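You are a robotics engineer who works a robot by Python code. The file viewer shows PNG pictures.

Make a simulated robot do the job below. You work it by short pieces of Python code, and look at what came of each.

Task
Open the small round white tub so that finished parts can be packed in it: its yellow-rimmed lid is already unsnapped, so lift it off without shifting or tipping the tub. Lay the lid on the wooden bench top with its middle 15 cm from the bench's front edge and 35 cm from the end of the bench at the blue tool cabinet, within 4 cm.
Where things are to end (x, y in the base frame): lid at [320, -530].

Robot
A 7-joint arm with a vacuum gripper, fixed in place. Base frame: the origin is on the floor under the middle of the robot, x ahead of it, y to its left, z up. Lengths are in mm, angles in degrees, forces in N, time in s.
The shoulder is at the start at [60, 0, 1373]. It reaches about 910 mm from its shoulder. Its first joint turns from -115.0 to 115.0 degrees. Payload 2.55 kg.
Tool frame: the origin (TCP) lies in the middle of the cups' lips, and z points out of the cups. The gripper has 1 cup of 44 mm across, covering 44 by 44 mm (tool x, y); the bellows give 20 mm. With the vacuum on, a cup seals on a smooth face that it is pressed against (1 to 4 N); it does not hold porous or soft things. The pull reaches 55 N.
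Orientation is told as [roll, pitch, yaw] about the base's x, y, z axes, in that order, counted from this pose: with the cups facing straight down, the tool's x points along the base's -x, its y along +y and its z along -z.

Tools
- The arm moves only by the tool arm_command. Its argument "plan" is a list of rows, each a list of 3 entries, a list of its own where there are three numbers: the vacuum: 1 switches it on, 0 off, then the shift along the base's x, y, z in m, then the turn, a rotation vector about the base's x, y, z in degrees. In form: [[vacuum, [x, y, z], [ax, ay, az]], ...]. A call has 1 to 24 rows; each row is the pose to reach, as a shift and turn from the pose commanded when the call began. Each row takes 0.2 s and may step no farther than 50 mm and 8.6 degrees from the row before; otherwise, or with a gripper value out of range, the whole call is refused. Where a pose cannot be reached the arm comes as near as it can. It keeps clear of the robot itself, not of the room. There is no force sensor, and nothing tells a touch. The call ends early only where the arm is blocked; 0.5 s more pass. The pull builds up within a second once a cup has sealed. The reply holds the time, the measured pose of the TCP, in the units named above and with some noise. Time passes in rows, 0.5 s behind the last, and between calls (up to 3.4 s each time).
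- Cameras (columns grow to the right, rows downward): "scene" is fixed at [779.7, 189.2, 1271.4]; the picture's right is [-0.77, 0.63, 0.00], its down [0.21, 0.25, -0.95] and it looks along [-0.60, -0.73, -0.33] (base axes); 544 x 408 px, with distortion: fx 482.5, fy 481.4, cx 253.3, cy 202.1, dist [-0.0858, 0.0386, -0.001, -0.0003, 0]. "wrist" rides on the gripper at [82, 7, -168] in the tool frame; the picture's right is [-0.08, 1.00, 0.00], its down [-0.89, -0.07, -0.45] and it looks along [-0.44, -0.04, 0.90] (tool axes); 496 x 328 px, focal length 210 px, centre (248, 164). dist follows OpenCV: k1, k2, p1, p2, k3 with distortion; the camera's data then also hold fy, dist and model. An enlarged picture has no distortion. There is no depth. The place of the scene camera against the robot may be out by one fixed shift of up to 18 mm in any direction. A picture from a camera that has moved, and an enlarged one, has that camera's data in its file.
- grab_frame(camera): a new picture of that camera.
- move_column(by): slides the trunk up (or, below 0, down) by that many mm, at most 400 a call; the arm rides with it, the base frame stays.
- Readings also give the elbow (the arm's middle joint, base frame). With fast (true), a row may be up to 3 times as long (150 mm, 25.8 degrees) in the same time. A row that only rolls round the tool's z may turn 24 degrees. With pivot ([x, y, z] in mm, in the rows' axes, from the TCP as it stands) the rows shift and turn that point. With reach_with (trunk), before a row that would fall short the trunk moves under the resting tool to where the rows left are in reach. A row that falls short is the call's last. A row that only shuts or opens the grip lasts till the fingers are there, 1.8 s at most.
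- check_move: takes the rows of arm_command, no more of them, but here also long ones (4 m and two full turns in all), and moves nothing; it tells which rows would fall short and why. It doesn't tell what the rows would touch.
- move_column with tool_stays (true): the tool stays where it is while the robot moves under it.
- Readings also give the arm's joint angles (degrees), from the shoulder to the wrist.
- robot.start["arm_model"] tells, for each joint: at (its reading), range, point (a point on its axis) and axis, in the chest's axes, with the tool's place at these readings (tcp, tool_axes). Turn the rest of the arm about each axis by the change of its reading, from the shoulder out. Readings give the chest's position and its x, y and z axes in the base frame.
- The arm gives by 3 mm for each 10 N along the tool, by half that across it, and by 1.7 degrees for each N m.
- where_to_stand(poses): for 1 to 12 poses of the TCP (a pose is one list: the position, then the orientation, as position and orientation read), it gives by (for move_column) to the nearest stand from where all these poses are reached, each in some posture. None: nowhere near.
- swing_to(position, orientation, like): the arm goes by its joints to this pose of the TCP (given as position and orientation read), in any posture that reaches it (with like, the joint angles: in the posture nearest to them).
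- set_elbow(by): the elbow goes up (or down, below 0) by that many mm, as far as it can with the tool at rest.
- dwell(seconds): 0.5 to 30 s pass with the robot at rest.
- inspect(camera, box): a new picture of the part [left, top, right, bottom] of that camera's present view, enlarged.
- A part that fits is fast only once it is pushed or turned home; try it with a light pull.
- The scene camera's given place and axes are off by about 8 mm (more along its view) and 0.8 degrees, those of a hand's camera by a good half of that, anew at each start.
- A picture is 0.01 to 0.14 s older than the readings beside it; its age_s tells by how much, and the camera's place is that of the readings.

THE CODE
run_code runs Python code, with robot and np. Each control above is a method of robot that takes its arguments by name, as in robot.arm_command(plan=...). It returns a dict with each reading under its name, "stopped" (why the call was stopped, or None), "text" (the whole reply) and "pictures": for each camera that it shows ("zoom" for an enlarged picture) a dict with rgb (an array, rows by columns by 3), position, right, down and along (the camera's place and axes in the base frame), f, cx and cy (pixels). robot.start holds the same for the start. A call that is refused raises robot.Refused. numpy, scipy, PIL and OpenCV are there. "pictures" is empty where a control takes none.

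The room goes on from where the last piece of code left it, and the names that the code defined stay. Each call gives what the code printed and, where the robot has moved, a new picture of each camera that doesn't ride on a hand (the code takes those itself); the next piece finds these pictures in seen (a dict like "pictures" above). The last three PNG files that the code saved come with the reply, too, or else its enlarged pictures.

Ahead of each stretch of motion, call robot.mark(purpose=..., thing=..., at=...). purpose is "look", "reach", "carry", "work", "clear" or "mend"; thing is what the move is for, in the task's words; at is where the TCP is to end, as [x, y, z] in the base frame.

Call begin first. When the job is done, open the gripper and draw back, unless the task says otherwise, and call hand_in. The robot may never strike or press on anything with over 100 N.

Request:
begin()

```text
The code runs in /workdir/runs/start0.
clock: 0.0
position: [231.8, -322.8, 1231.8]
orientation: [0.0, -0.1, 0.0]
joint angles: [61.9, 10.9, 0.8, 117.0, 0.0, 51.4, -61.9]
elbow: [106.5, -85.8, 1671.2]
trunk travel left (down, up): [-925.0, 65.0]
chest position: [0.3, 0.9, 1372.4]
chest axes: [[1.0, -0.0002, 0.0001], [0.0002, 1.0, 0.0], [-0.0001, 0.0, 1.0]]
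at 0 s; pictures: scene
```

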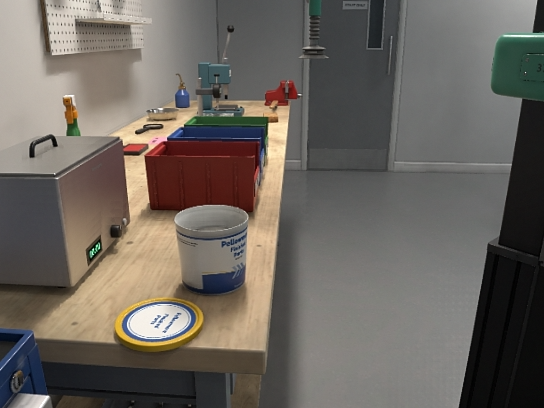

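```python
from PIL import Image
print({k:v for k,v in robot.start.items() if k not in('pictures',)})
p=robot.start['pictures']
for k,v in p.items(): print(k,{a:b for a,b in v.items() if a!='rgb'})
r=robot.grab_frame(camera='wrist'); w=r['pictures']['wrist']
print({a:b for a,b in w.items() if a!='rgb'})
Image.fromarray(w['rgb']).resize((992,656),Image.LANCZOS).save('w0.png')
r=robot.inspect(camera='scene',box=[90,180,290,380]); z=r['pictures']['zoom']
print({a:b for a,b in z.items() if a!='rgb'}, z['rgb'].shape)
Image.fromarray(z['rgb']).save('z0.png')
r=robot.inspect(camera='scene',box=[100,20,340,200]); z1=r['pictures']['zoom']
Image.fromarray(z1['rgb']).save('z1.png')
```

```text
{'stopped': None, 'text': 'clock: 0.0\nposition: [231.8, -322.8, 1231.8]\norientation: [0.0, -0.1, 0.0]\njoint angles: [61.9, 10.9, 0.8, 117.0, 0.0, 51.4, -61.9]\nelbow: [106.5, -85.8, 1671.2]\ntrunk travel left (down, up): [-925.0, 65.0]\nchest position: [0.3, 0.9, 1372.4]\nchest axes: [[1.0, -0.0002, 0.0001], [0.0002, 1.0, 0.0], [-0.0001, 0.0, 1.0]]', 'clock': 0.0, 'position': [231.8, -322.8, 1231.8], 'orientation': [0.0, -0.1, 0.0], 'joint angles': [61.9, 10.9, 0.8, 117.0, 0.0, 51.4, -61.9], 'elbow': [106.5, -85.8, 1671.2], 'trunk travel left (down, up)': [-925.0, 65.0], 'chest position': [0.3, 0.9, 1372.4], 'chest axes': [[1.0, -0.0002, 0.0001], [0.0002, 1.0, 0.0], [-0.0001, 0.0, 1.0]], 'arm_model': {'at': [61.93, 10.86, 0.78, 116.98, 0.0, 51.38, -61.92], 'range': [[-112.0, 112.0], [-18.0, 155.0], [-26.0, 95.0], [2.0, 147.0], [-164.0, 164.0], [-115.0, 55.0], [-172.0, 172.0]], 'point': [[60.2, 0.0, -99.8], [60.2, 0.0, 0.2], [74.1, -26.1, 154.3], [105.5, -84.9, 300.7], [153.2, -174.3, 265.5], [232.3, -322.6, 131.2], [232.2, -322.6, 61.2]], 'axis': [[-0.0001, 0.0, -1.0], [0.8824, 0.4706, -0.0001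], [0.8824, 0.4706, -0.0001], [0.8824, 0.4706, -0.0001], [0.3675, -0.6894, -0.6243], [0.8824, 0.4706, -0.0002], [-0.0002, 0.0, -1.0]], 'slides': [False, False, False, False, False, False, False], 'tcp': [232.2, -322.6, -141.8], 'tool_axes': [[-1.0, 0.0002, 0.0002], [0.0002, 1.0, 0.0], [-0.0002, 0.0, -1.0]]}}
scene {'position': array([ 779.7,  189.2, 1271.4]), 'right': array([-0.7737,  0.6336,  0.    ]), 'down': array([ 0.206 ,  0.2516, -0.9457]), 'along': array([-0.5991, -0.7317, -0.3252]), 'f': 482.5, 'cx': 253.3, 'cy': 202.1, 'fy': 481.4, 'dist': array([-0.0858,  0.0386, -0.001 , -0.0003,  0.    ]), 'model': 'radial', 'age_s': 0.113}
wrist {'position': array([ 150.3, -315.6, 1398.4]), 'right': array([0.0798, 0.9968, 0.001 ]), 'down': array([ 0.8919, -0.0719,  0.4464]), 'along': array([ 0.445 , -0.0348, -0.8948]), 'f': 209.8, 'cx': 248.0, 'cy': 164.0, 'age_s': 0.097}
{'position': array([ 150.3, -315.6, 1398.4]), 'right': array([0.0798, 0.9968, 0.001 ]), 'down': array([ 0.8919, -0.0719,  0.4464]), 'along': array([ 0.445 , -0.0348, -0.8948]), 'f': 209.8, 'cx': 248.0, 'cy': 164.0, 'age_s': 0.097}
{'position': array([ 779.7,  189.2, 1271.4]), 'right': array([-0.7737,  0.6336,  0.    ]), 'down': array([ 0.206 ,  0.2516, -0.9457]), 'along': array([-0.5991, -0.7317, -0.3252]), 'f': 966.4, 'cx': 401.5, 'cy': 44.6, 'age_s': 0.113} (410, 544, 3)
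at 0 s; pictures: w0.png, z0.png, z1.png
```

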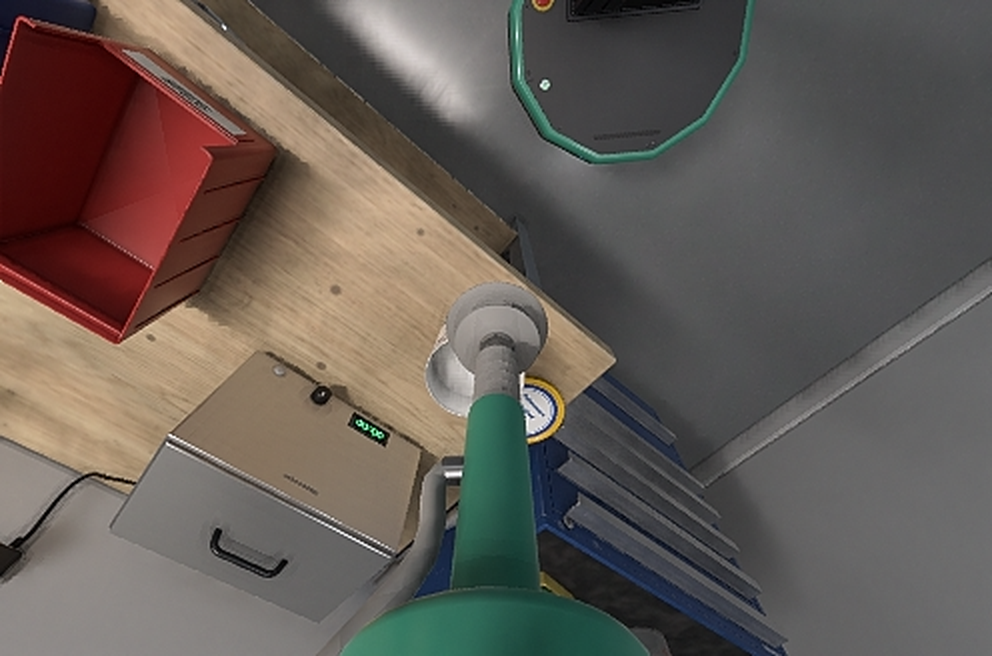

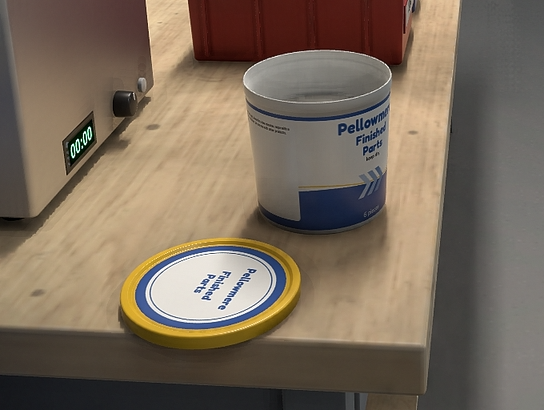

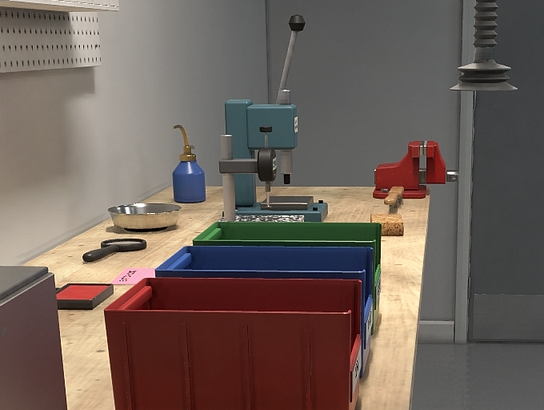

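```python
def zoom(cam,box,name=None,scale=2):
    r=robot.inspect(camera=cam,box=box); z=r['pictures']['zoom']
    if name:
        im=Image.fromarray(z['rgb']); im=im.resize((im.width*scale,im.height*scale),Image.BICUBIC); im.save(name)
    print({a:b for a,b in z.items() if a!='rgb'}, z['rgb'].shape)
    return z
zs=zoom('scene',[105,285,215,365],'a.png')
zw=zoom('wrist',[200,140,320,240],'b.png')
zs2=zoom('scene',[0,250,290,408],'c.png')
```

```text
{'position': array([ 779.7,  189.2, 1271.4]), 'right': array([-0.7737,  0.6336,  0.    ]), 'down': array([ 0.206 ,  0.2516, -0.9457]), 'along': array([-0.5991, -0.7317, -0.3252]), 'f': 2334.3, 'cx': 729.8, 'cy': -399.2, 'age_s': 0.113} (410, 544, 3)
{'position': array([ 150.3, -315.6, 1398.4]), 'right': array([0.0798, 0.9968, 0.001 ]), 'down': array([ 0.8919, -0.0719,  0.4464]), 'along': array([ 0.445 , -0.0348, -0.8948]), 'f': 688.2, 'cx': 208.6, 'cy': 78.7, 'age_s': 0.097} (328, 496, 3)
{'position': array([ 779.7,  189.2, 1271.4]), 'right': array([-0.7737,  0.6336,  0.    ]), 'down': array([ 0.206 ,  0.2516, -0.9457]), 'along': array([-0.5991, -0.7317, -0.3252]), 'f': 876.9, 'cx': 476.0, 'cy': -6.3, 'age_s': 0.113} (410, 544, 3)
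at 0 s; pictures: a.png, b.png, c.png
```

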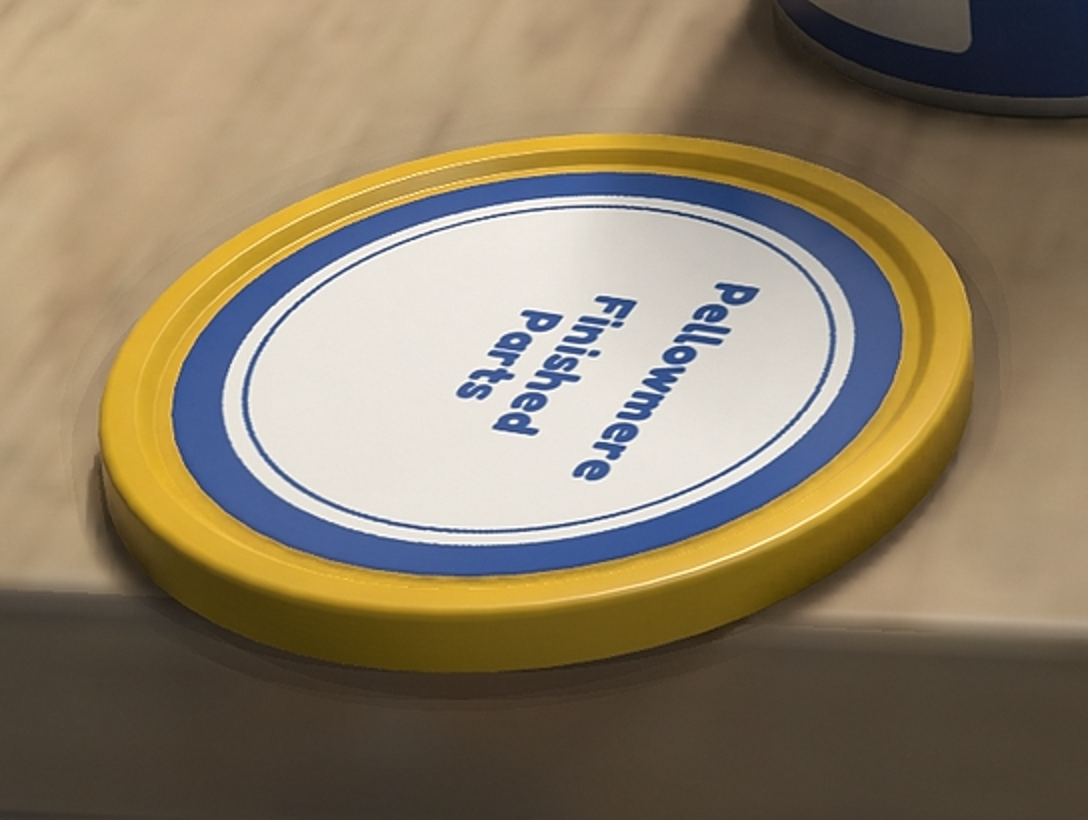

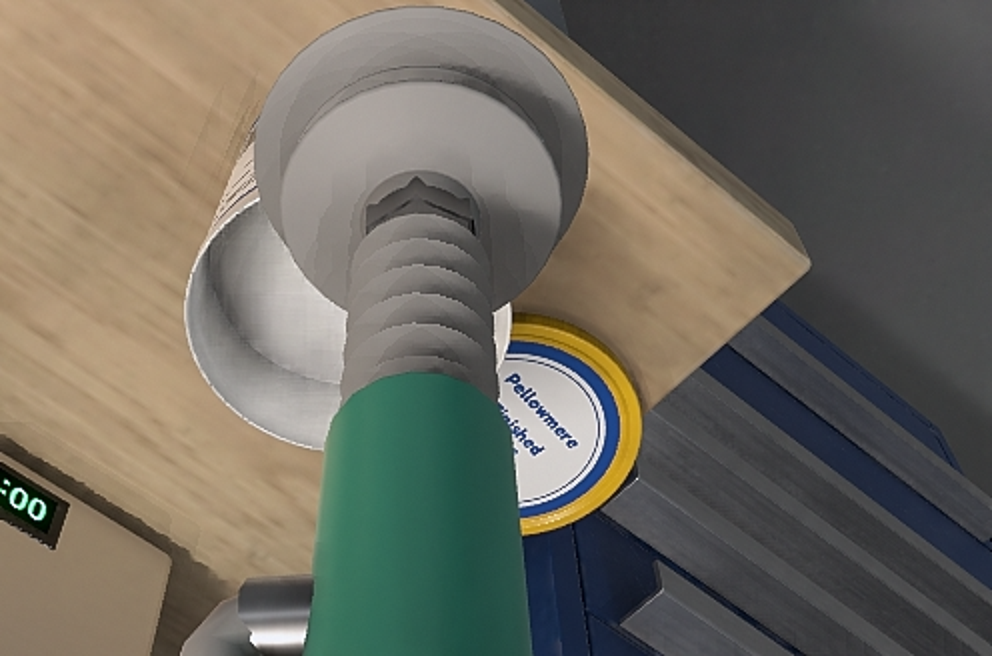

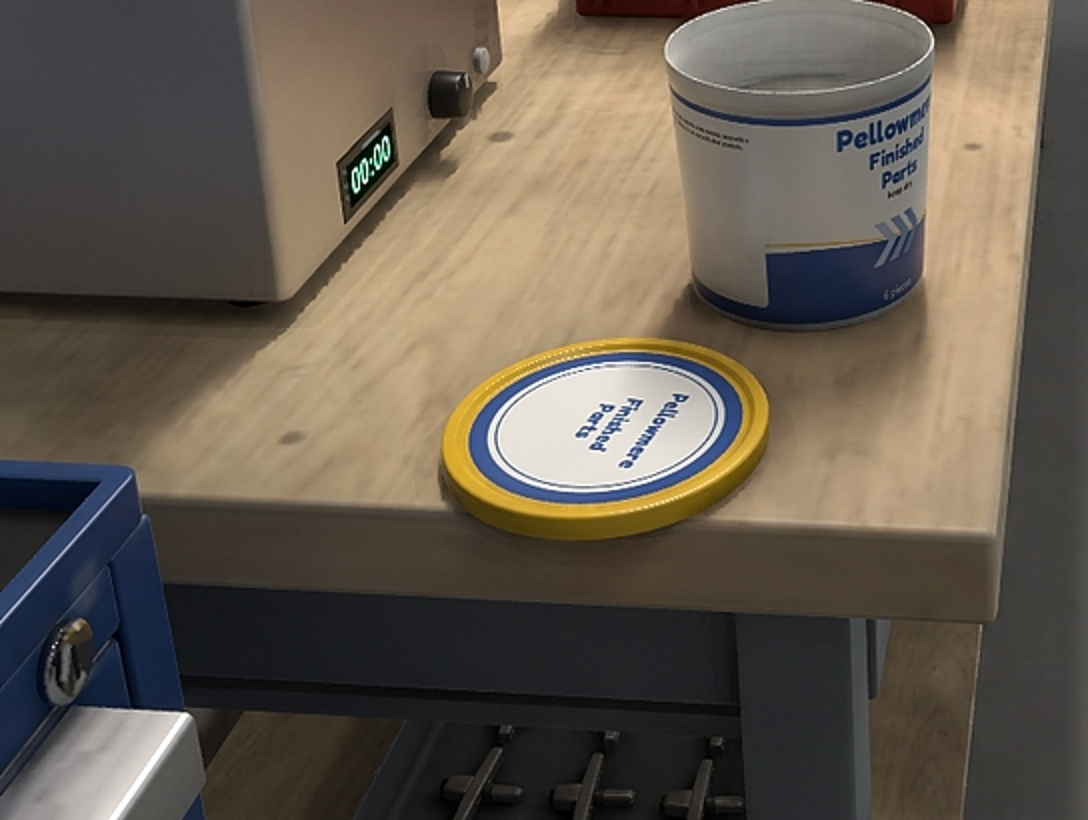

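```python
import cv2
def ray(c,u,v):
    if 'dist' in c:
        K=np.array([[c['f'],0,c['cx']],[0,c['fy'],c['cy']],[0,0,1]])
        x,y=cv2.undistortPoints(np.array([[[u,v]]],float),K,np.array(c['dist']))[0,0]
    else: x,y=(u-c['cx'])/c['f'],(v-c['cy'])/c['f']
    d=c['right']*x+c['down']*y+c['along']; return np.array(c['position'],float),d/np.linalg.norm(d)
def tri(*rs):
    A=np.zeros((3,3));b=np.zeros(3)
    for o,d in rs:
        M=np.eye(3)-np.outer(d,d);A+=M;b+=M@o
    P=np.linalg.solve(A,b)
    return P.round(1),[round(float(np.linalg.norm(np.cross(P-o,d))),1) for o,d in rs]
def onz(c,u,v,z):
    o,d=ray(c,u,v); return o+d*(z-o[2])/d[2]
def proj(c,P):
    q=np.array(P,float)-c['position']; x,y,zz=q@c['right'],q@c['down'],q@c['along']
    if 'dist' in c:
        K=np.array([[c['f'],0,c['cx']],[0,c['fy'],c['cy']],[0,0,1]])
        return cv2.projectPoints(np.array([[x,y,zz]]),np.zeros(3),np.zeros(3),K,np.array(c['dist']))[0][0,0]
    return np.array([c['cx']+c['f']*x/zz,c['cy']+c['f']*y/zz])
h=lambda u,v:((u+.5)/2-.5,(v+.5)/2-.5)
print('corner',tri(ray(zs2,*h(995,533)),ray(zw,*h(810,264))))
print('P',tri(ray(zs,*h(736,294)),ray(zw,*h(515,381))))
print('e',tri(ray(zs,*h(590,470)),ray(zw,*h(571,442))))
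print('d',tri(ray(zs,*h(514,425)),ray(zw,*h(535,450))))
print('knot1',tri(ray(zs2,*h(502,136)),ray(w,*h(335,290))), tri(ray(zs2,*h(502,136)),ray(w,*h(322,365))))
print('knot2',tri(ray(zs2,*h(973,147)),ray(w,*h(420,232))))
print('knob',tri(ray(zs2,*h(460,95)),ray(w,*h(320,395))))
print('disp',tri(ray(zs2,*h(370,165)),ray(w,*h(370,429))))
zw2=zoom('wrist',[60,40,320,240],'b.png')
zs3=zoom('scene',[100,130,300,310],'a.png')
```

```text
corner (array([ 456.3, -179.4,  911.3]), [2.7, 2.7])
P (array([ 500.7, -303.9,  918.9]), [3.5, 3.5])
e (array([ 536.1, -281.1,  917.7]), [3.7, 3.7])
d (array([ 538.9, -296.7,  917.7]), [3.4, 3.4])
knot1 (array([ 386.4, -589.4,  869.8]), [55.6, 55.6]) (array([ 436.3, -581.9,  908.2]), [6.4, 6.4])
knot2 (array([ 263.8, -417. ,  912.5]), [5.3, 5.3])
knob (array([ 460.7, -577.2,  940.3]), [3.3, 3.3])
disp (array([ 525.6, -525.1,  939.1]), [5.1, 5.1])
{'position': array([ 150.3, -315.6, 1398.4]), 'right': array([0.0798, 0.9968, 0.001 ]), 'down': array([ 0.8919, -0.0719,  0.4464]), 'along': array([ 0.445 , -0.0348, -0.8948]), 'f': 344.1, 'cx': 343.1, 'cy': 203.4, 'age_s': 0.097} (328, 496, 3)
{'position': array([ 779.7,  189.2, 1271.4]), 'right': array([-0.7737,  0.6336,  0.    ]), 'down': array([ 0.206 ,  0.2516, -0.9457]), 'along': array([-0.5991, -0.7317, -0.3252]), 'f': 1082.8, 'cx': 393.4, 'cy': 163.6, 'age_s': 0.113} (410, 544, 3)
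at 0 s; pictures: b.png, a.png
```

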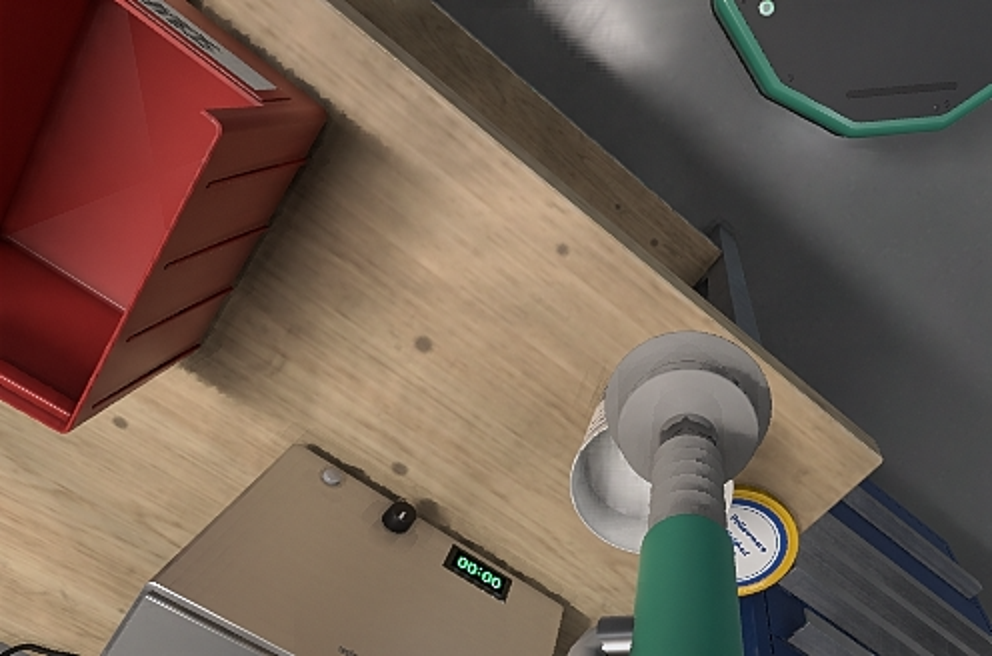

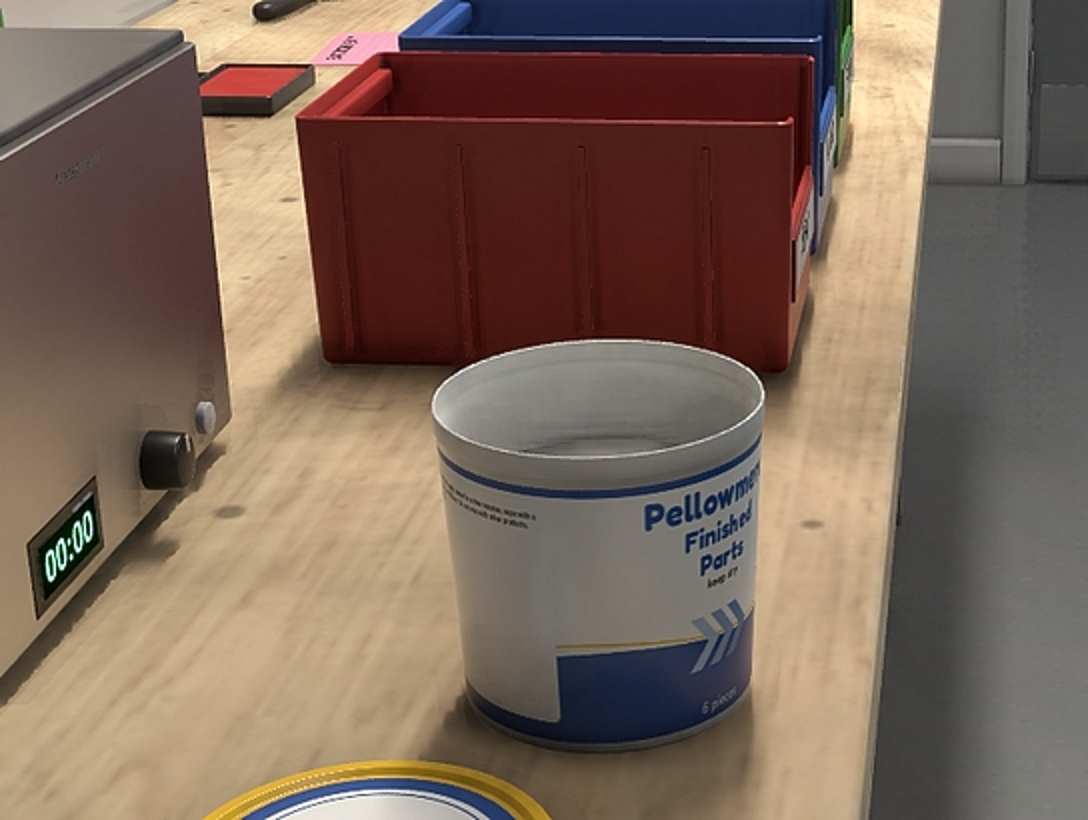

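```python
S=robot.start['pictures']['scene']
zc=zoom('scene',[285,20,345,70],'a.png')
print('cup proj',proj(zc,[231.8,-322.8,1231.8])*2+.5, 'in wrist', proj(zw,[231.8,-322.8,1231.8])*2+.5)
Z=910
for nm,c,pts in [('front scene',zs3,[(868,815),(905,380),(940,10)]),('front scene2',zs2,[(995,533),(1048,10)]),('end scene',zs2,[(150,498),(400,507),(995,533)]),
   ('front wrist',zw2,[(330,0),(600,215),(882,461)]),('end wrist',zw,[(810,264),(645,413)])]:
    print(nm,[onz(c,*h(*p),Z).round(0)[:2] for p in pts])
def mask_yellow(rgb):
    hsv=cv2.cvtColor(rgb,cv2.COLOR_RGB2HSV); return (hsv[...,0]>17)&(hsv[...,0]<32)&(hsv[...,1]>170)&(hsv[...,2]>60)
def mask_blue(rgb):
    hsv=cv2.cvtColor(rgb,cv2.COLOR_RGB2HSV); return (hsv[...,0]>100)&(hsv[...,0]<125)&(hsv[...,1]>90)&(hsv[...,2]>70)
def fitc(P):
    P=np.array(P)[:,:2]; A=np.c_[2*P,np.ones(len(P))]; s=np.linalg.lstsq(A,(P**2).sum(1),rcond=None)[0]
    r=np.sqrt(s[2]+s[0]**2+s[1]**2); return s[:2].round(1),round(r,1),round(np.std(np.linalg.norm(P-s[:2],axis=1)),2)
m=mask_blue(zs['rgb']).astype(np.uint8)
cs,_=cv2.findContours(m,cv2.RETR_EXTERNAL,cv2.CHAIN_APPROX_NONE); cb=max(cs,key=cv2.contourArea)[:,0]
print('blue ring scene',fitc([onz(zs,u,v,918) for u,v in cb]))
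print('outer rim scene',fitc([onz(zs,*h(*p),921) for p in [(100,440),(150,305),(300,195),(600,134),(800,160),(950,260),(972,340),(850,490),(600,600),(400,612),(200,560)]]))
print('blue ring wrist',fitc([onz(zw,*h(*p),918) for p in [(512,340),(560,346),(600,375),(619,425),(605,470),(570,503),(522,517)]]))
for zt in (1000,1010,1020):
    print(zt,'tub scene',fitc([onz(zs3,*h(*p),zt) for p in [(432,408),(480,362),(620,339),(730,359),(765,395),(720,438),(590,458),(480,445)]]),
      'wrist',fitc([onz(zw,*h(*p),zt) for p in [(255,197),(205,245),(185,315),(205,385),(260,430),(320,449),(511,320)]]))
print('red bin',[onz(zs3,*h(*p),Z).round(0) for p in [(325,362),(785,372)]],[onz(zw2,*h(*p),Z).round(0) for p in [(325,112),(200,347)]])
print('cleaner',[onz(zw2,*h(*p),920).round(0) for p in [(300,445),(562,603)]])
print('goal in wrist',proj(zw2,[320,-530,910])*2,'scene',proj(zs3,[320,-530,910])*2)
```

```text
{'position': array([ 779.7,  189.2, 1271.4]), 'right': array([-0.7737,  0.6336,  0.    ]), 'down': array([ 0.206 ,  0.2516, -0.9457]), 'along': array([-0.5991, -0.7317, -0.3252]), 'f': 3812.2, 'cx': -221.7, 'cy': 1461.7, 'age_s': 0.113} (410, 544, 3)
cup proj [617.07328267 748.31867538] in wrist [411.47136448 149.27701902]
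front scene [array([ 389., -248.]), array([ 119., -529.]), array([ -546., -1214.])]
front scene2 [array([ 456., -183.]), array([  95., -555.])]
end scene [array([ 668., -382.]), array([ 604., -323.]), array([ 456., -183.])]
front wrist [array([  98., -530.]), array([ 239., -383.]), array([ 456., -178.])]
end wrist [array([ 455., -177.]), array([ 525., -246.])]
blue ring scene (array([ 529.8, -312.2]), np.float64(48.0), np.float64(0.26))
outer rim scene (array([ 531.2, -309.8]), np.float64(57.3), np.float64(0.64))
blue ring wrist (array([ 524.5, -305.6]), np.float64(48.1), np.float64(0.46))
1000 tub scene (array([ 377.2, -406.8]), np.float64(58.9), np.float64(0.63)) wrist (array([ 409.2, -360.3]), np.float64(56.3), np.float64(0.52))
1010 tub scene (array([ 392. , -384.9]), np.float64(56.7), np.float64(0.61)) wrist (array([ 402.7, -359.2]), np.float64(54.8), np.float64(0.51))
1020 tub scene (array([ 406.8, -362.9]), np.float64(54.6), np.float64(0.58)) wrist (array([ 396.2, -358. ]), np.float64(53.4), np.float64(0.49))
red bin [array([ 322., -728.,  910.]), array([ 157., -574.,  910.])] [array([ 159., -553.,  910.]), array([ 313., -699.,  910.])]
cleaner [array([ 397., -645.,  920.]), array([ 576., -463.,  920.])]
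goal in wrist [420.63281154 338.97104369] scene [551.16081896 482.99753467]
at 0 s; pictures: a.png
```

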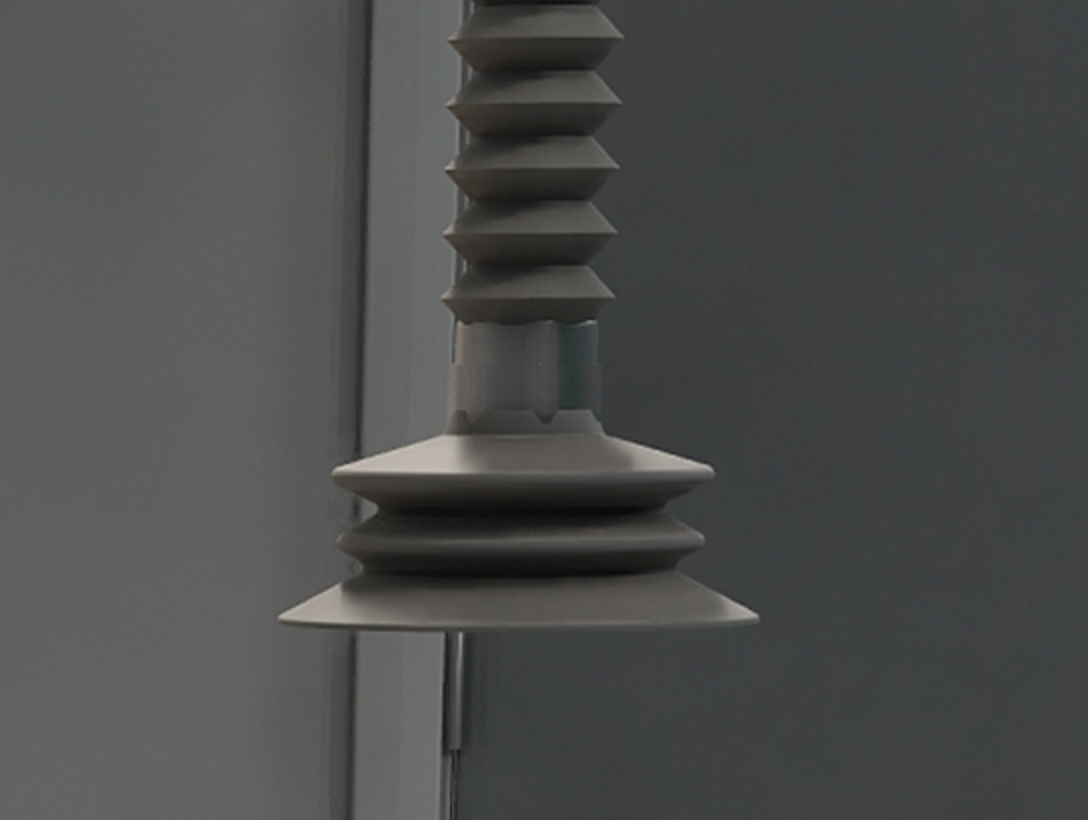

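```python
zy=zoom('wrist',[230,250,350,328],'a.png')
zcw=zoom('wrist',[210,130,290,200],'b.png')
from scipy.optimize import least_squares
from scipy.spatial.transform import Rotation as Rot
def adj(c,p):
    R=Rot.from_rotvec(np.radians(p[3:6])).as_matrix(); d=dict(c)
    d['position']=c['position']+p[:3]
    for k in('right','down','along'): d[k]=R@c[k]
    return d
pairs=[((zs2,h(995,533)),(zw,h(810,264)),0),((zs,h(736,294)),(zw,h(515,381)),1),((zs,h(590,470)),(zw,h(571,442)),1),((zs,h(514,425)),(zw,h(535,450)),1),
 ((zs3,h(230,512)),(zw2,h(400,469)),0),((zs3,h(813,524)),(zw2,h(562,249)),0),((zs3,h(289,200)),(zw2,h(121,423)),0),((zs3,h(207,417)),(zw2,h(331,476)),2),((zs3,h(68,548)),(zw2,h(479,573)),2),
 ((zs3,h(793,121)),(zw2,h(219,124)),2),((zs3,h(297,118)),(zw2,h(68,432)),2)]
for a,b,k in pairs: print(k,tri(ray(a[0],*a[1]),ray(b[0],*b[1])))
```

```text
{'position': array([ 150.3, -315.6, 1398.4]), 'right': array([0.0798, 0.9968, 0.001 ]), 'down': array([ 0.8919, -0.0719,  0.4464]), 'along': array([ 0.445 , -0.0348, -0.8948]), 'f': 867.3, 'cx': 74.4, 'cy': -349.9, 'age_s': 0.097} (328, 496, 3)
{'position': array([ 150.3, -315.6, 1398.4]), 'right': array([0.0798, 0.9968, 0.001 ]), 'down': array([ 0.8919, -0.0719,  0.4464]), 'along': array([ 0.445 , -0.0348, -0.8948]), 'f': 983.2, 'cx': 238.6, 'cy': 159.3, 'age_s': 0.097} (328, 496, 3)
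0 (array([ 456.3, -179.4,  911.3]), [2.7, 2.7])
1 (array([ 500.7, -303.9,  918.9]), [3.5, 3.5])
1 (array([ 536.1, -281.1,  917.7]), [3.7, 3.7])
1 (array([ 538.9, -296.7,  917.7]), [3.4, 3.4])
0 (array([ 437.4, -582.1,  908.2]), [5.6, 5.6])
0 (array([ 263.8, -416.5,  912.7]), [5.4, 5.4])
0 (array([ 337.5, -712.6,  994.3]), [5.7, 5.7])
2 (array([ 424.9, -625.4,  933.6]), [5.7, 5.7])
2 (array([ 526.1, -525.1,  938.9]), [4.5, 4.5])
2 (array([ 162.6, -550.7, 1036.6]), [6.8, 6.8])
2 (array([ 326.9, -716.4, 1029.6]), [7.8, 7.8])
at 0 s; pictures: a.png, b.png
```

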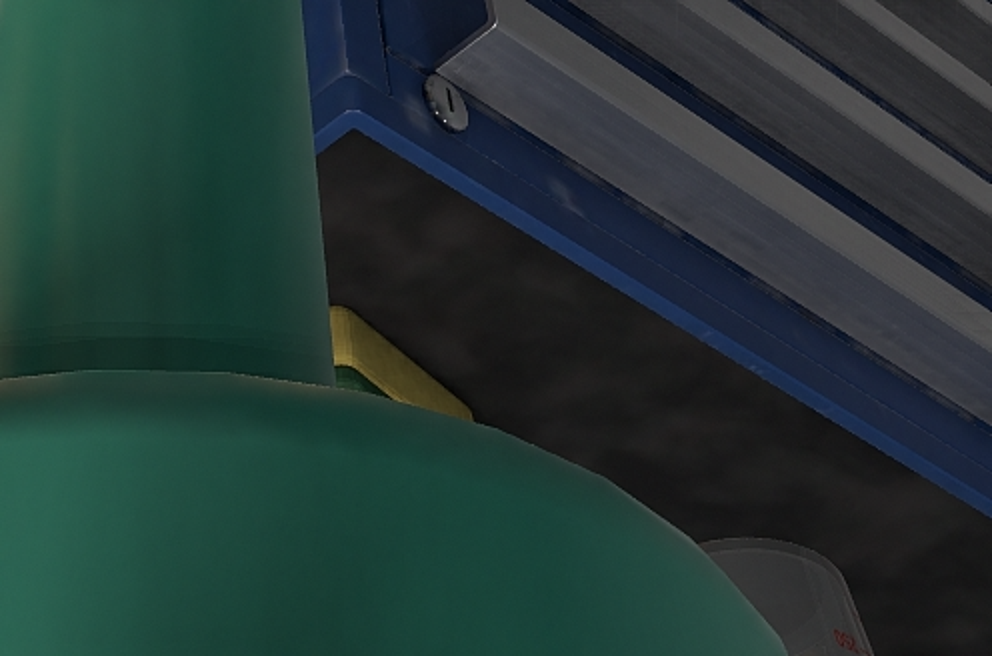

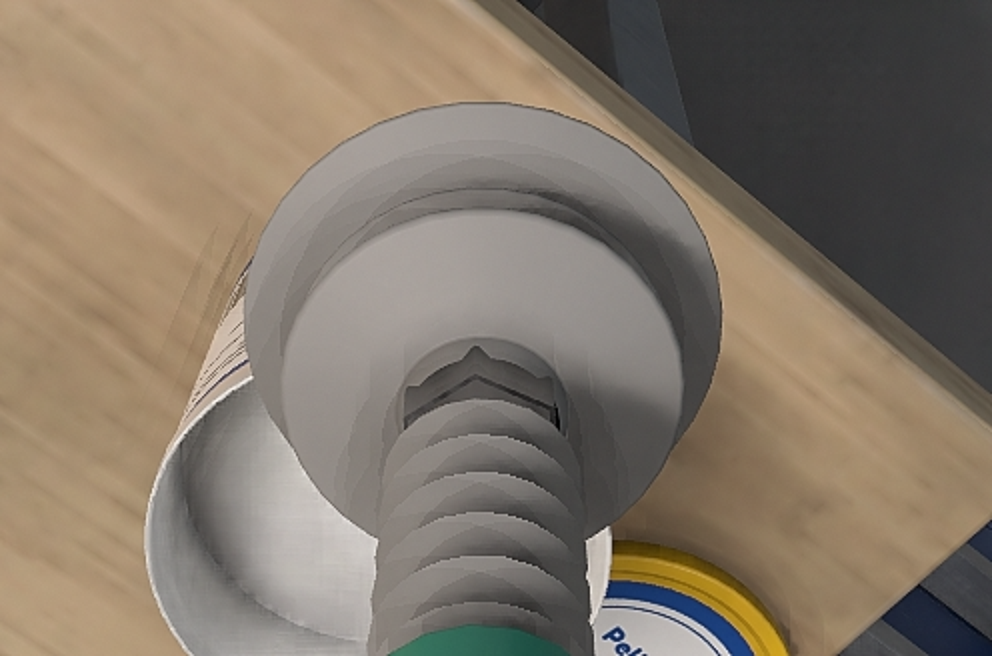

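```python
pairs=[p for i,p in enumerate(pairs) if i!=6]
TCP0=np.array([231.8,-322.8,1231.8])
lipw=[(245,335),(262,235),(350,138),(485,102),(620,141),(700,225),(721,315),(700,410),(262,410)]
def res(x):
    ps,pw=x[:6],x[6:12]; zb=x[12]; P=x[13:].reshape(-1,3); r=[]
    r+=list(ps[:3]/10)+list(ps[3:]/.5)+list(pw[:3]/3)+list(pw[3:]/.3)
    for (a,b,k),p in zip(pairs,P):
        for (c,uv),q in((a,ps),(b,pw)):
            o,d=ray(adj(c,q),*uv); r+=list(np.cross(p-o,d)/1.0)
        if k==0: r.append((p[2]-zb)/1.)
    o,d=ray(adj(zc,ps),*h(519,620)); r+=list(np.cross(TCP0-o,d)/.8)
    cw=adj(zcw,pw)
    for p in lipw: r.append((np.linalg.norm(onz(cw,*h(*p),TCP0[2])-TCP0)-22)/1.5)
    return np.array(r)
x0=np.r_[np.zeros(12),910,np.concatenate([tri(ray(a[0],*a[1]),ray(b[0],*b[1]))[0] for a,b,k in pairs])]
sol=least_squares(res,x0); x=sol.x
print(x[:13].round(2),sol.cost); print(x[13:].reshape(-1,3).round(1))
print('sd',np.sqrt(np.diag(np.linalg.inv(sol.jac.T@sol.jac)))[:19].round(1))
ps,pw=x[:6],x[6:12]; zl=x[13:].reshape(-1,3)[1:4,2].mean()
print(zl,fitc([onz(adj(zs,ps),u,v,zl) for u,v in cb]),fitc([onz(adj(zw,pw),*h(*p),zl) for p in [(512,340),(560,346),(600,375),(619,425),(605,470),(570,503),(522,517)]]))
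print(robot.check_move(plan=[[0,[.27,.015,-.15],[0,0,0]],[0,[.295,.015,-.33],[0,0,0]],[0,[.295,.015,-.16],[0,0,0]],[0,[.088,-.207,-.16],[0,0,0]],[0,[.088,-.207,-.33],[0,0,0]]])['text'])
```

```text
[-2.8000e+00  1.0400e+00 -6.9900e+00  1.0000e-02 -4.6000e-01 -5.4000e-01
 -6.2000e-01 -9.5000e-01 -1.6800e+00 -1.1000e-01  1.7000e-01  1.5000e-01
  9.0211e+02] 3.359792402541488
[[ 455.2 -177.   902.4]
 [ 498.5 -302.4  911.3]
 [ 534.  -279.6  910.4]
 [ 536.7 -295.3  910.5]
 [ 433.3 -580.8  901.9]
 [ 260.2 -415.9  902.1]
 [ 420.5 -623.8  927.5]
 [ 522.1 -523.7  933.1]
 [ 157.  -551.2 1026.7]
 [ 321.9 -713.3 1024.2]]
sd [7.1 6.3 3.8 0.2 0.3 0.3 1.2 1.  2.1 0.2 0.2 0.3 4.2 3.2 2.5 4.2 3.5 2.1
 4.2]
910.7349028680495 (array([ 526.5, -306.1]), np.float64(47.5), np.float64(0.22)) (array([ 525.8, -306.4]), np.float64(48.4), np.float64(0.46))
would fall short: row 4 (row 4: joint 3, 6 at its end (1 is at the shoulder); short by 44.0 mm and 1.0 degrees; another posture of the arm reaches the last pose; with reach_with the robot looks for a place from which the rows are in reach)
at 0 s; pictures: scene
```

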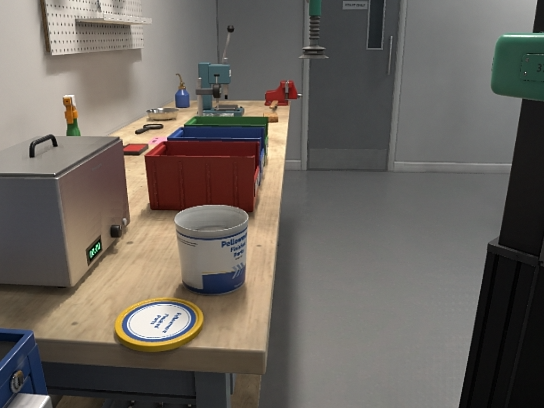

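```python
poses=[[526,-306,1060,0,0,0],[526,-306,902,0,0,0],[320,-530,1070,0,0,0],[320,-530,902,0,0,0]]
r=robot.where_to_stand(poses=poses); print(r['text'])
def chk(pts,yaws=None,**k):
    plan=[[0,list((np.array(p)-TCP0)/1000),[0,0,0 if yaws is None else yaws[i]]] for i,p in enumerate(pts)]
    print(robot.check_move(plan=plan,**k)['text'])
chk([[526,-306,1060],[526,-306,902]])
chk([[320,-530,1070],[320,-530,902]])
chk([[526,-306,1060],[526,-306,902],[526,-306,1070],[320,-530,1070]])
chk([[526,-306,1060],[526,-306,902],[526,-306,980],[526,-306,1070],[420,-420,1070],[320,-530,1070],[320,-530,1000],[320,-530,950],[320,-530,902]])
```

```text
by: None
every row is in reach
would fall short: row 1 (row 1: joint 6 at its end (1 is at the shoulder); short by 29.0 mm and 0.0 degrees; another posture of the arm reaches the last pose; with reach_with the robot looks for a place from which the rows are in reach)
would fall short: row 4 (row 4: joint 6 at its end (1 is at the shoulder); short by 51.0 mm and 0.0 degrees; the last pose is in reach with the trunk moved by 50.0 mm; with reach_with the robot looks for a place from which the rows are in reach)
would fall short: row 6, 7 (row 6: joint 3, 6 at its end (1 is at the shoulder); short by 38.0 mm and 1.0 degrees; another posture of the arm reaches the last pose; with reach_with the robot looks for a place from which the rows are in reach)
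at 0 s; pictures: scene
```

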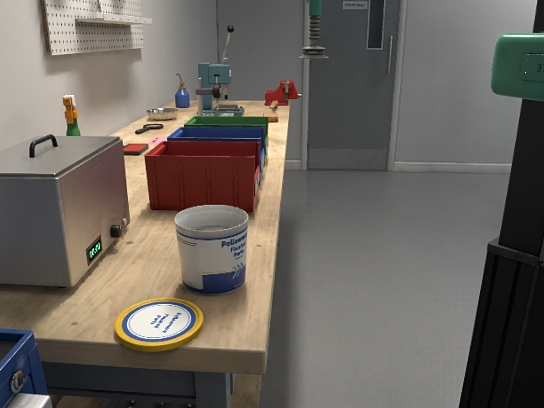

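```python
chk([[526,-306,1060],[526,-306,902],[526,-306,980],[515,-315,1045],[470,-360,1065],[410,-420,1065],[350,-485,1045],[328,-518,1000],[320,-530,950],[320,-530,905],[318,-527,960],[295,-485,1080]],yaws=[-15]*12)
# hose fitting size on the gripper
for p in [(442,470),(420,560),(350,630)]:
    o,d=ray(w,*h(*p)); print(o+d*(232-o[0])/d[0]-TCP0)
for zt in (1005,1010,1015):
    print(zt,fitc([onz(adj(zs3,ps),*h(*p),zt) for p in [(432,408),(480,362),(620,339),(730,359),(765,395),(720,438),(590,458),(480,445)]]),
      fitc([onz(adj(zw,pw),*h(*p),zt) for p in [(255,197),(205,245),(185,315),(205,385),(260,430),(320,449),(511,320)]]))
```

```text
every row is in reach
[  0.2        -13.74323374  83.901779  ]
[  0.2        -15.48949143 109.15071702]
[  0.2        -26.35148858 122.24499354]
1005 (array([ 393.8, -368.8]), np.float64(55.2), np.float64(0.6)) (array([ 402.7, -360.6]), np.float64(55.2), np.float64(0.52))
1010 (array([ 401.2, -358. ]), np.float64(54.2), np.float64(0.59)) (array([ 399.5, -360. ]), np.float64(54.5), np.float64(0.51))
1015 (array([ 408.5, -347.2]), np.float64(53.1), np.float64(0.58)) (array([ 396.3, -359.4]), np.float64(53.8), np.float64(0.51))
at 0 s; pictures: scene
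```

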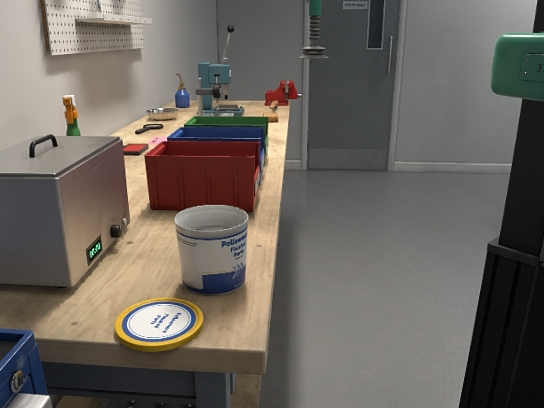

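```python
from scipy.interpolate import PchipInterpolator
cur=TCP0.copy(); curyaw=0.
def path(pts,n):
    P=np.array([cur]+list(pts),float); s=np.r_[0,np.cumsum(np.linalg.norm(np.diff(P,axis=0),axis=1))]
    f=PchipInterpolator(s,P); t=np.linspace(0,1,400); v=np.minimum(1,np.minimum(t/.2+.15,(1-t)/.3+.1)); c=np.cumsum(v); c=(c-c[0])/(c[-1]-c[0])
    u=np.interp(np.arange(1,n+1)/n,t,c); return f(u*s[-1]),u
def mkplan(pts,n,vac,yaw=None):
    Q,u=path(pts,n); dy=0 if yaw is None else yaw-curyaw
    return [[vac,[float(a) for a in (q-cur)/1000],[0,0,float(dy*ui)]] for q,ui in zip(Q,u)],Q
def go(plan):
    global cur,curyaw
    r=robot.arm_command(plan=plan); cur=cur+np.array(plan[-1][1])*1000; curyaw+=plan[-1][2][2]
    print(r['text'],r['stopped']); return r
plan,Q=mkplan([[380,-312,1170],[490,-306,1085],[526,-306,1010],[526,-306,975]],14,0,-15)
print(Q.round(0), np.linalg.norm(np.diff(Q,axis=0),axis=1).max())
t=robot.check_move(plan=plan)['text']; print(t)
if 'every row' in t:
    robot.mark(purpose='reach',thing='yellow-rimmed lid',at=[526,-306,905])
    r=go(plan)
    w1=robot.grab_frame(camera='wrist')['pictures']['wrist']
    zw3=zoom('wrist',[148,90,348,290],'a.png')
    zs4=zoom('scene',[60,120,280,370],'b.png')
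```

```text
[[ 244. -322. 1228.]
 [ 269. -320. 1221.]
 [ 303. -317. 1208.]
 [ 337. -315. 1192.]
 [ 369. -313. 1176.]
 [ 401. -311. 1158.]
 [ 433. -309. 1137.]
 [ 463. -307. 1114.]
 [ 488. -306. 1088.]
 [ 509. -306. 1057.]
 [ 524. -306. 1025.]
 [ 526. -306. 1000.]
 [ 526. -306.  983.]
 [ 526. -306.  975.]] 38.46274199266402
every row is in reach
clock: 4.0
position: [525.6, -304.6, 973.9]
orientation: [0.2, 0.0, -15.0]
joint angles: [33.4, 68.6, 2.9, 63.5, 0.4, 44.9, -18.7]
elbow: [318.5, -170.9, 1445.2]
joints allow a turn about the tool's z of: [190.0, -150.0]
trunk travel left (down, up): [-925.0, 65.0]
chest position: [2.1, -0.6, 1372.9]
chest axes: [[1.0, 0.0, -0.0013], [0.0, 1.0, 0.0003], [0.0013, -0.0003, 1.0]] None
{'position': array([ 447. , -278.5, 1140.9]), 'right': array([0.3353, 0.9421, 0.0042]), 'down': array([ 0.8429, -0.3019,  0.4453]), 'along': array([ 0.4208, -0.1458, -0.8953]), 'f': 344.1, 'cx': 248.0, 'cy': 121.4, 'age_s': 0.095} (328, 496, 3)
{'position': array([ 779.7,  189.2, 1271.4]), 'right': array([-0.7737,  0.6336,  0.    ]), 'down': array([ 0.206 ,  0.2516, -0.9457]), 'along': array([-0.5991, -0.7317, -0.3252]), 'f': 772.8, 'cx': 408.6, 'cy': 133.5, 'age_s': 0.112} (410, 544, 3)
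at 4 s; pictures: scene, a.png, b.png
```

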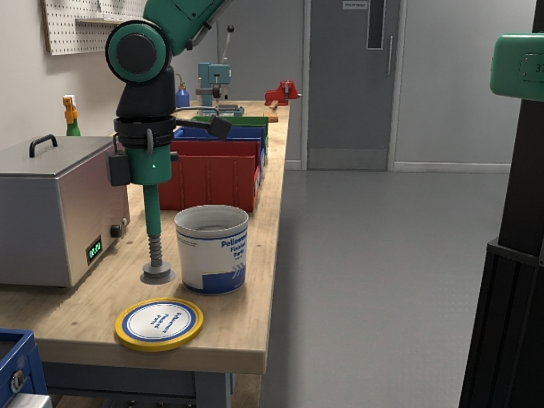

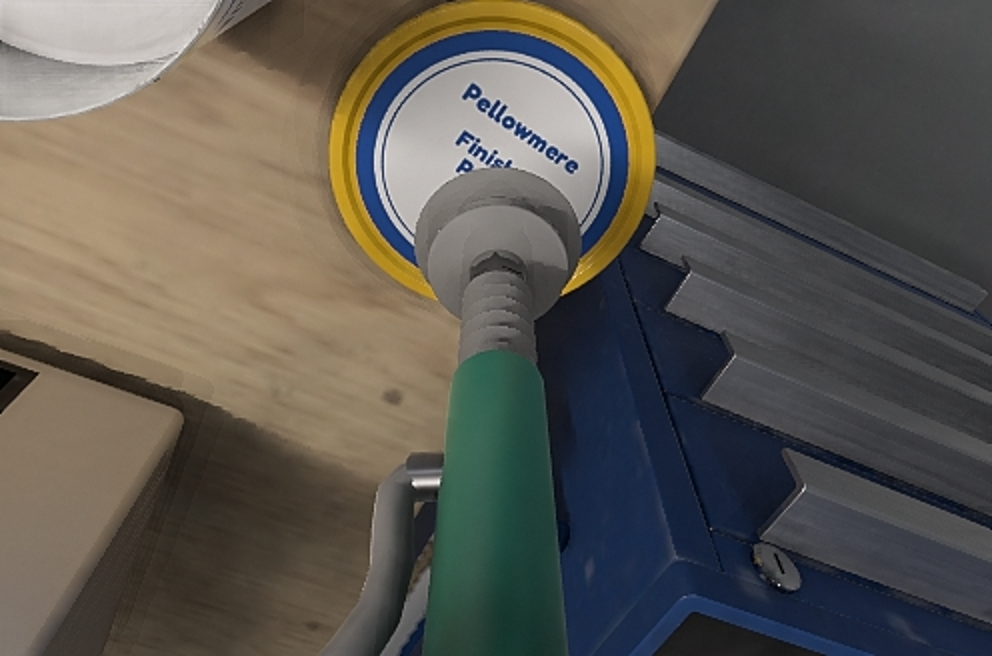

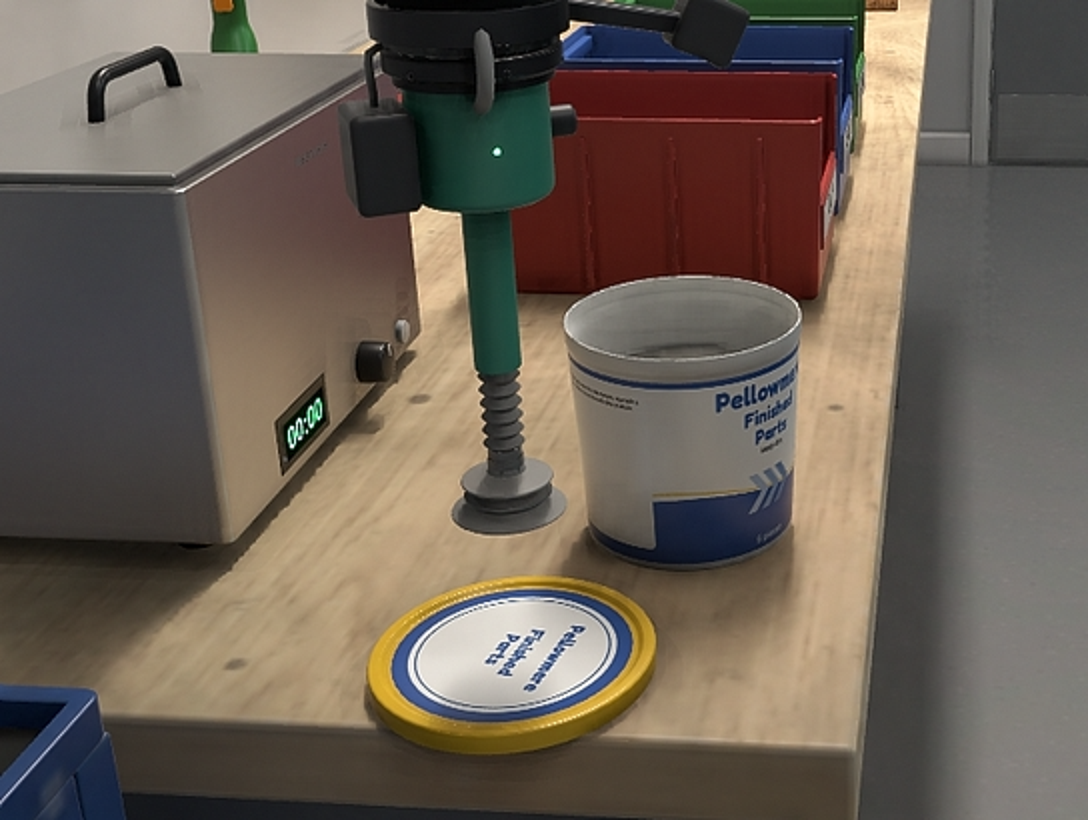

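```python
T1=np.array(r['position'])
# wrist correction is fixed in the tool: turn it with the yaw
Rz=Rot.from_euler('z',-15,degrees=True).as_matrix(); pw1=np.r_[Rz@pw[:3],Rz@pw[3:]]
c3=adj(zw3,pw1)
print('P',tri(ray(adj(zs,ps),*h(736,294)),ray(c3,*h(472,94))),tri(ray(adj(zw,pw),*h(515,381)),ray(c3,*h(472,94))))
print('e',tri(ray(adj(zs,ps),*h(590,470)),ray(c3,*h(571,165))),tri(ray(adj(zw,pw),*h(571,442)),ray(c3,*h(571,165))))
print('knot',tri(ray(adj(zs4,ps),*h(236,664)),ray(c3,*h(393,397))))
print('cup in scene',proj(adj(zs4,ps),T1)*2+.5,'seen (509.5,509)')
ring=[(357,160),(372,100),(420,50),(490,30),(560,47),(610,95),(628,160),(615,220),(590,250),(370,215),(400,255)]
for z_ in (906,910,914): print(z_,fitc([onz(c3,*h(*p),z_) for p in ring]),fitc([onz(adj(zs,ps),u,v,z_) for u,v in cb]))
```

```text
P (array([ 497.3, -305.4,  909.4]), [0.6, 0.6]) (array([ 495.9, -303.8,  915.9]), [1.2, 1.2])
e (array([ 533.2, -281.6,  909.1]), [0.0, 0.0]) (array([ 531. , -280.6,  914.1]), [0.9, 0.9])
knot (array([ 612. , -384.8,  901.4]), [0.0, 0.0])
cup in scene [505.86537383 512.84844161] seen (509.5,509)
906 (array([ 527.2, -308.8]), np.float64(48.8), np.float64(0.25)) (array([ 523.1, -312.7]), np.float64(48.2), np.float64(0.22))
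910 (array([ 525.8, -308.2]), np.float64(48.0), np.float64(0.25)) (array([ 526. , -307.1]), np.float64(47.6), np.float64(0.22))
914 (array([ 524.4, -307.7]), np.float64(47.2), np.float64(0.24)) (array([ 528.8, -301.5]), np.float64(47.1), np.float64(0.22))
at 4 s; pictures: none, as the robot has not moved
```

```python
robot.mark(purpose='reach',thing='yellow-rimmed lid',at=[526,-308,903])
Q=np.array([[526,-307,958],[526,-308.5,936],[526,-309,920],[526,-309,911],[526,-309,906],[526,-309,904]],float)
plan=[[int(i>=2),[float(a) for a in (q-cur)/1000],[0,0,0]] for i,q in enumerate(Q)]
r=go(plan)
zs5=zoom('scene',[100,255,220,365],'a.png')
zw5=zoom('wrist',[148,70,348,270],'b.png')
```

```text
clock: 5.5
position: [525.1, -308.1, 908.7]
orientation: [0.0, -0.1, -15.0]
joint angles: [33.6, 80.4, 2.3, 53.3, 0.1, 43.9, -18.7]
elbow: [320.3, -172.5, 1386.8]
joints allow a turn about the tool's z of: [190.0, -150.0]
trunk travel left (down, up): [-925.0, 65.0]
chest position: [-1.4, 2.4, 1373.4]
chest axes: [[1.0, 0.0, 0.0019], [0.0, 1.0, -0.0016], [-0.0019, 0.0016, 1.0]] None
{'position': array([ 779.7,  189.2, 1271.4]), 'right': array([-0.7737,  0.6336,  0.    ]), 'down': array([ 0.206 ,  0.2516, -0.9457]), 'along': array([-0.5991, -0.7317, -0.3252]), 'f': 1745.1, 'cx': 614.4, 'cy': -192.1, 'age_s': 0.104} (410, 544, 3)
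{'position': array([ 446.9, -280.1, 1075.6]), 'right': array([ 3.329e-01,  9.430e-01, -4.000e-04]), 'down': array([ 0.8434, -0.2976,  0.4474]), 'along': array([ 0.4218, -0.1492, -0.8944]), 'f': 344.1, 'cx': 248.0, 'cy': 154.2, 'age_s': 0.121} (328, 496, 3)
at 5 s; pictures: scene, a.png, b.png
```

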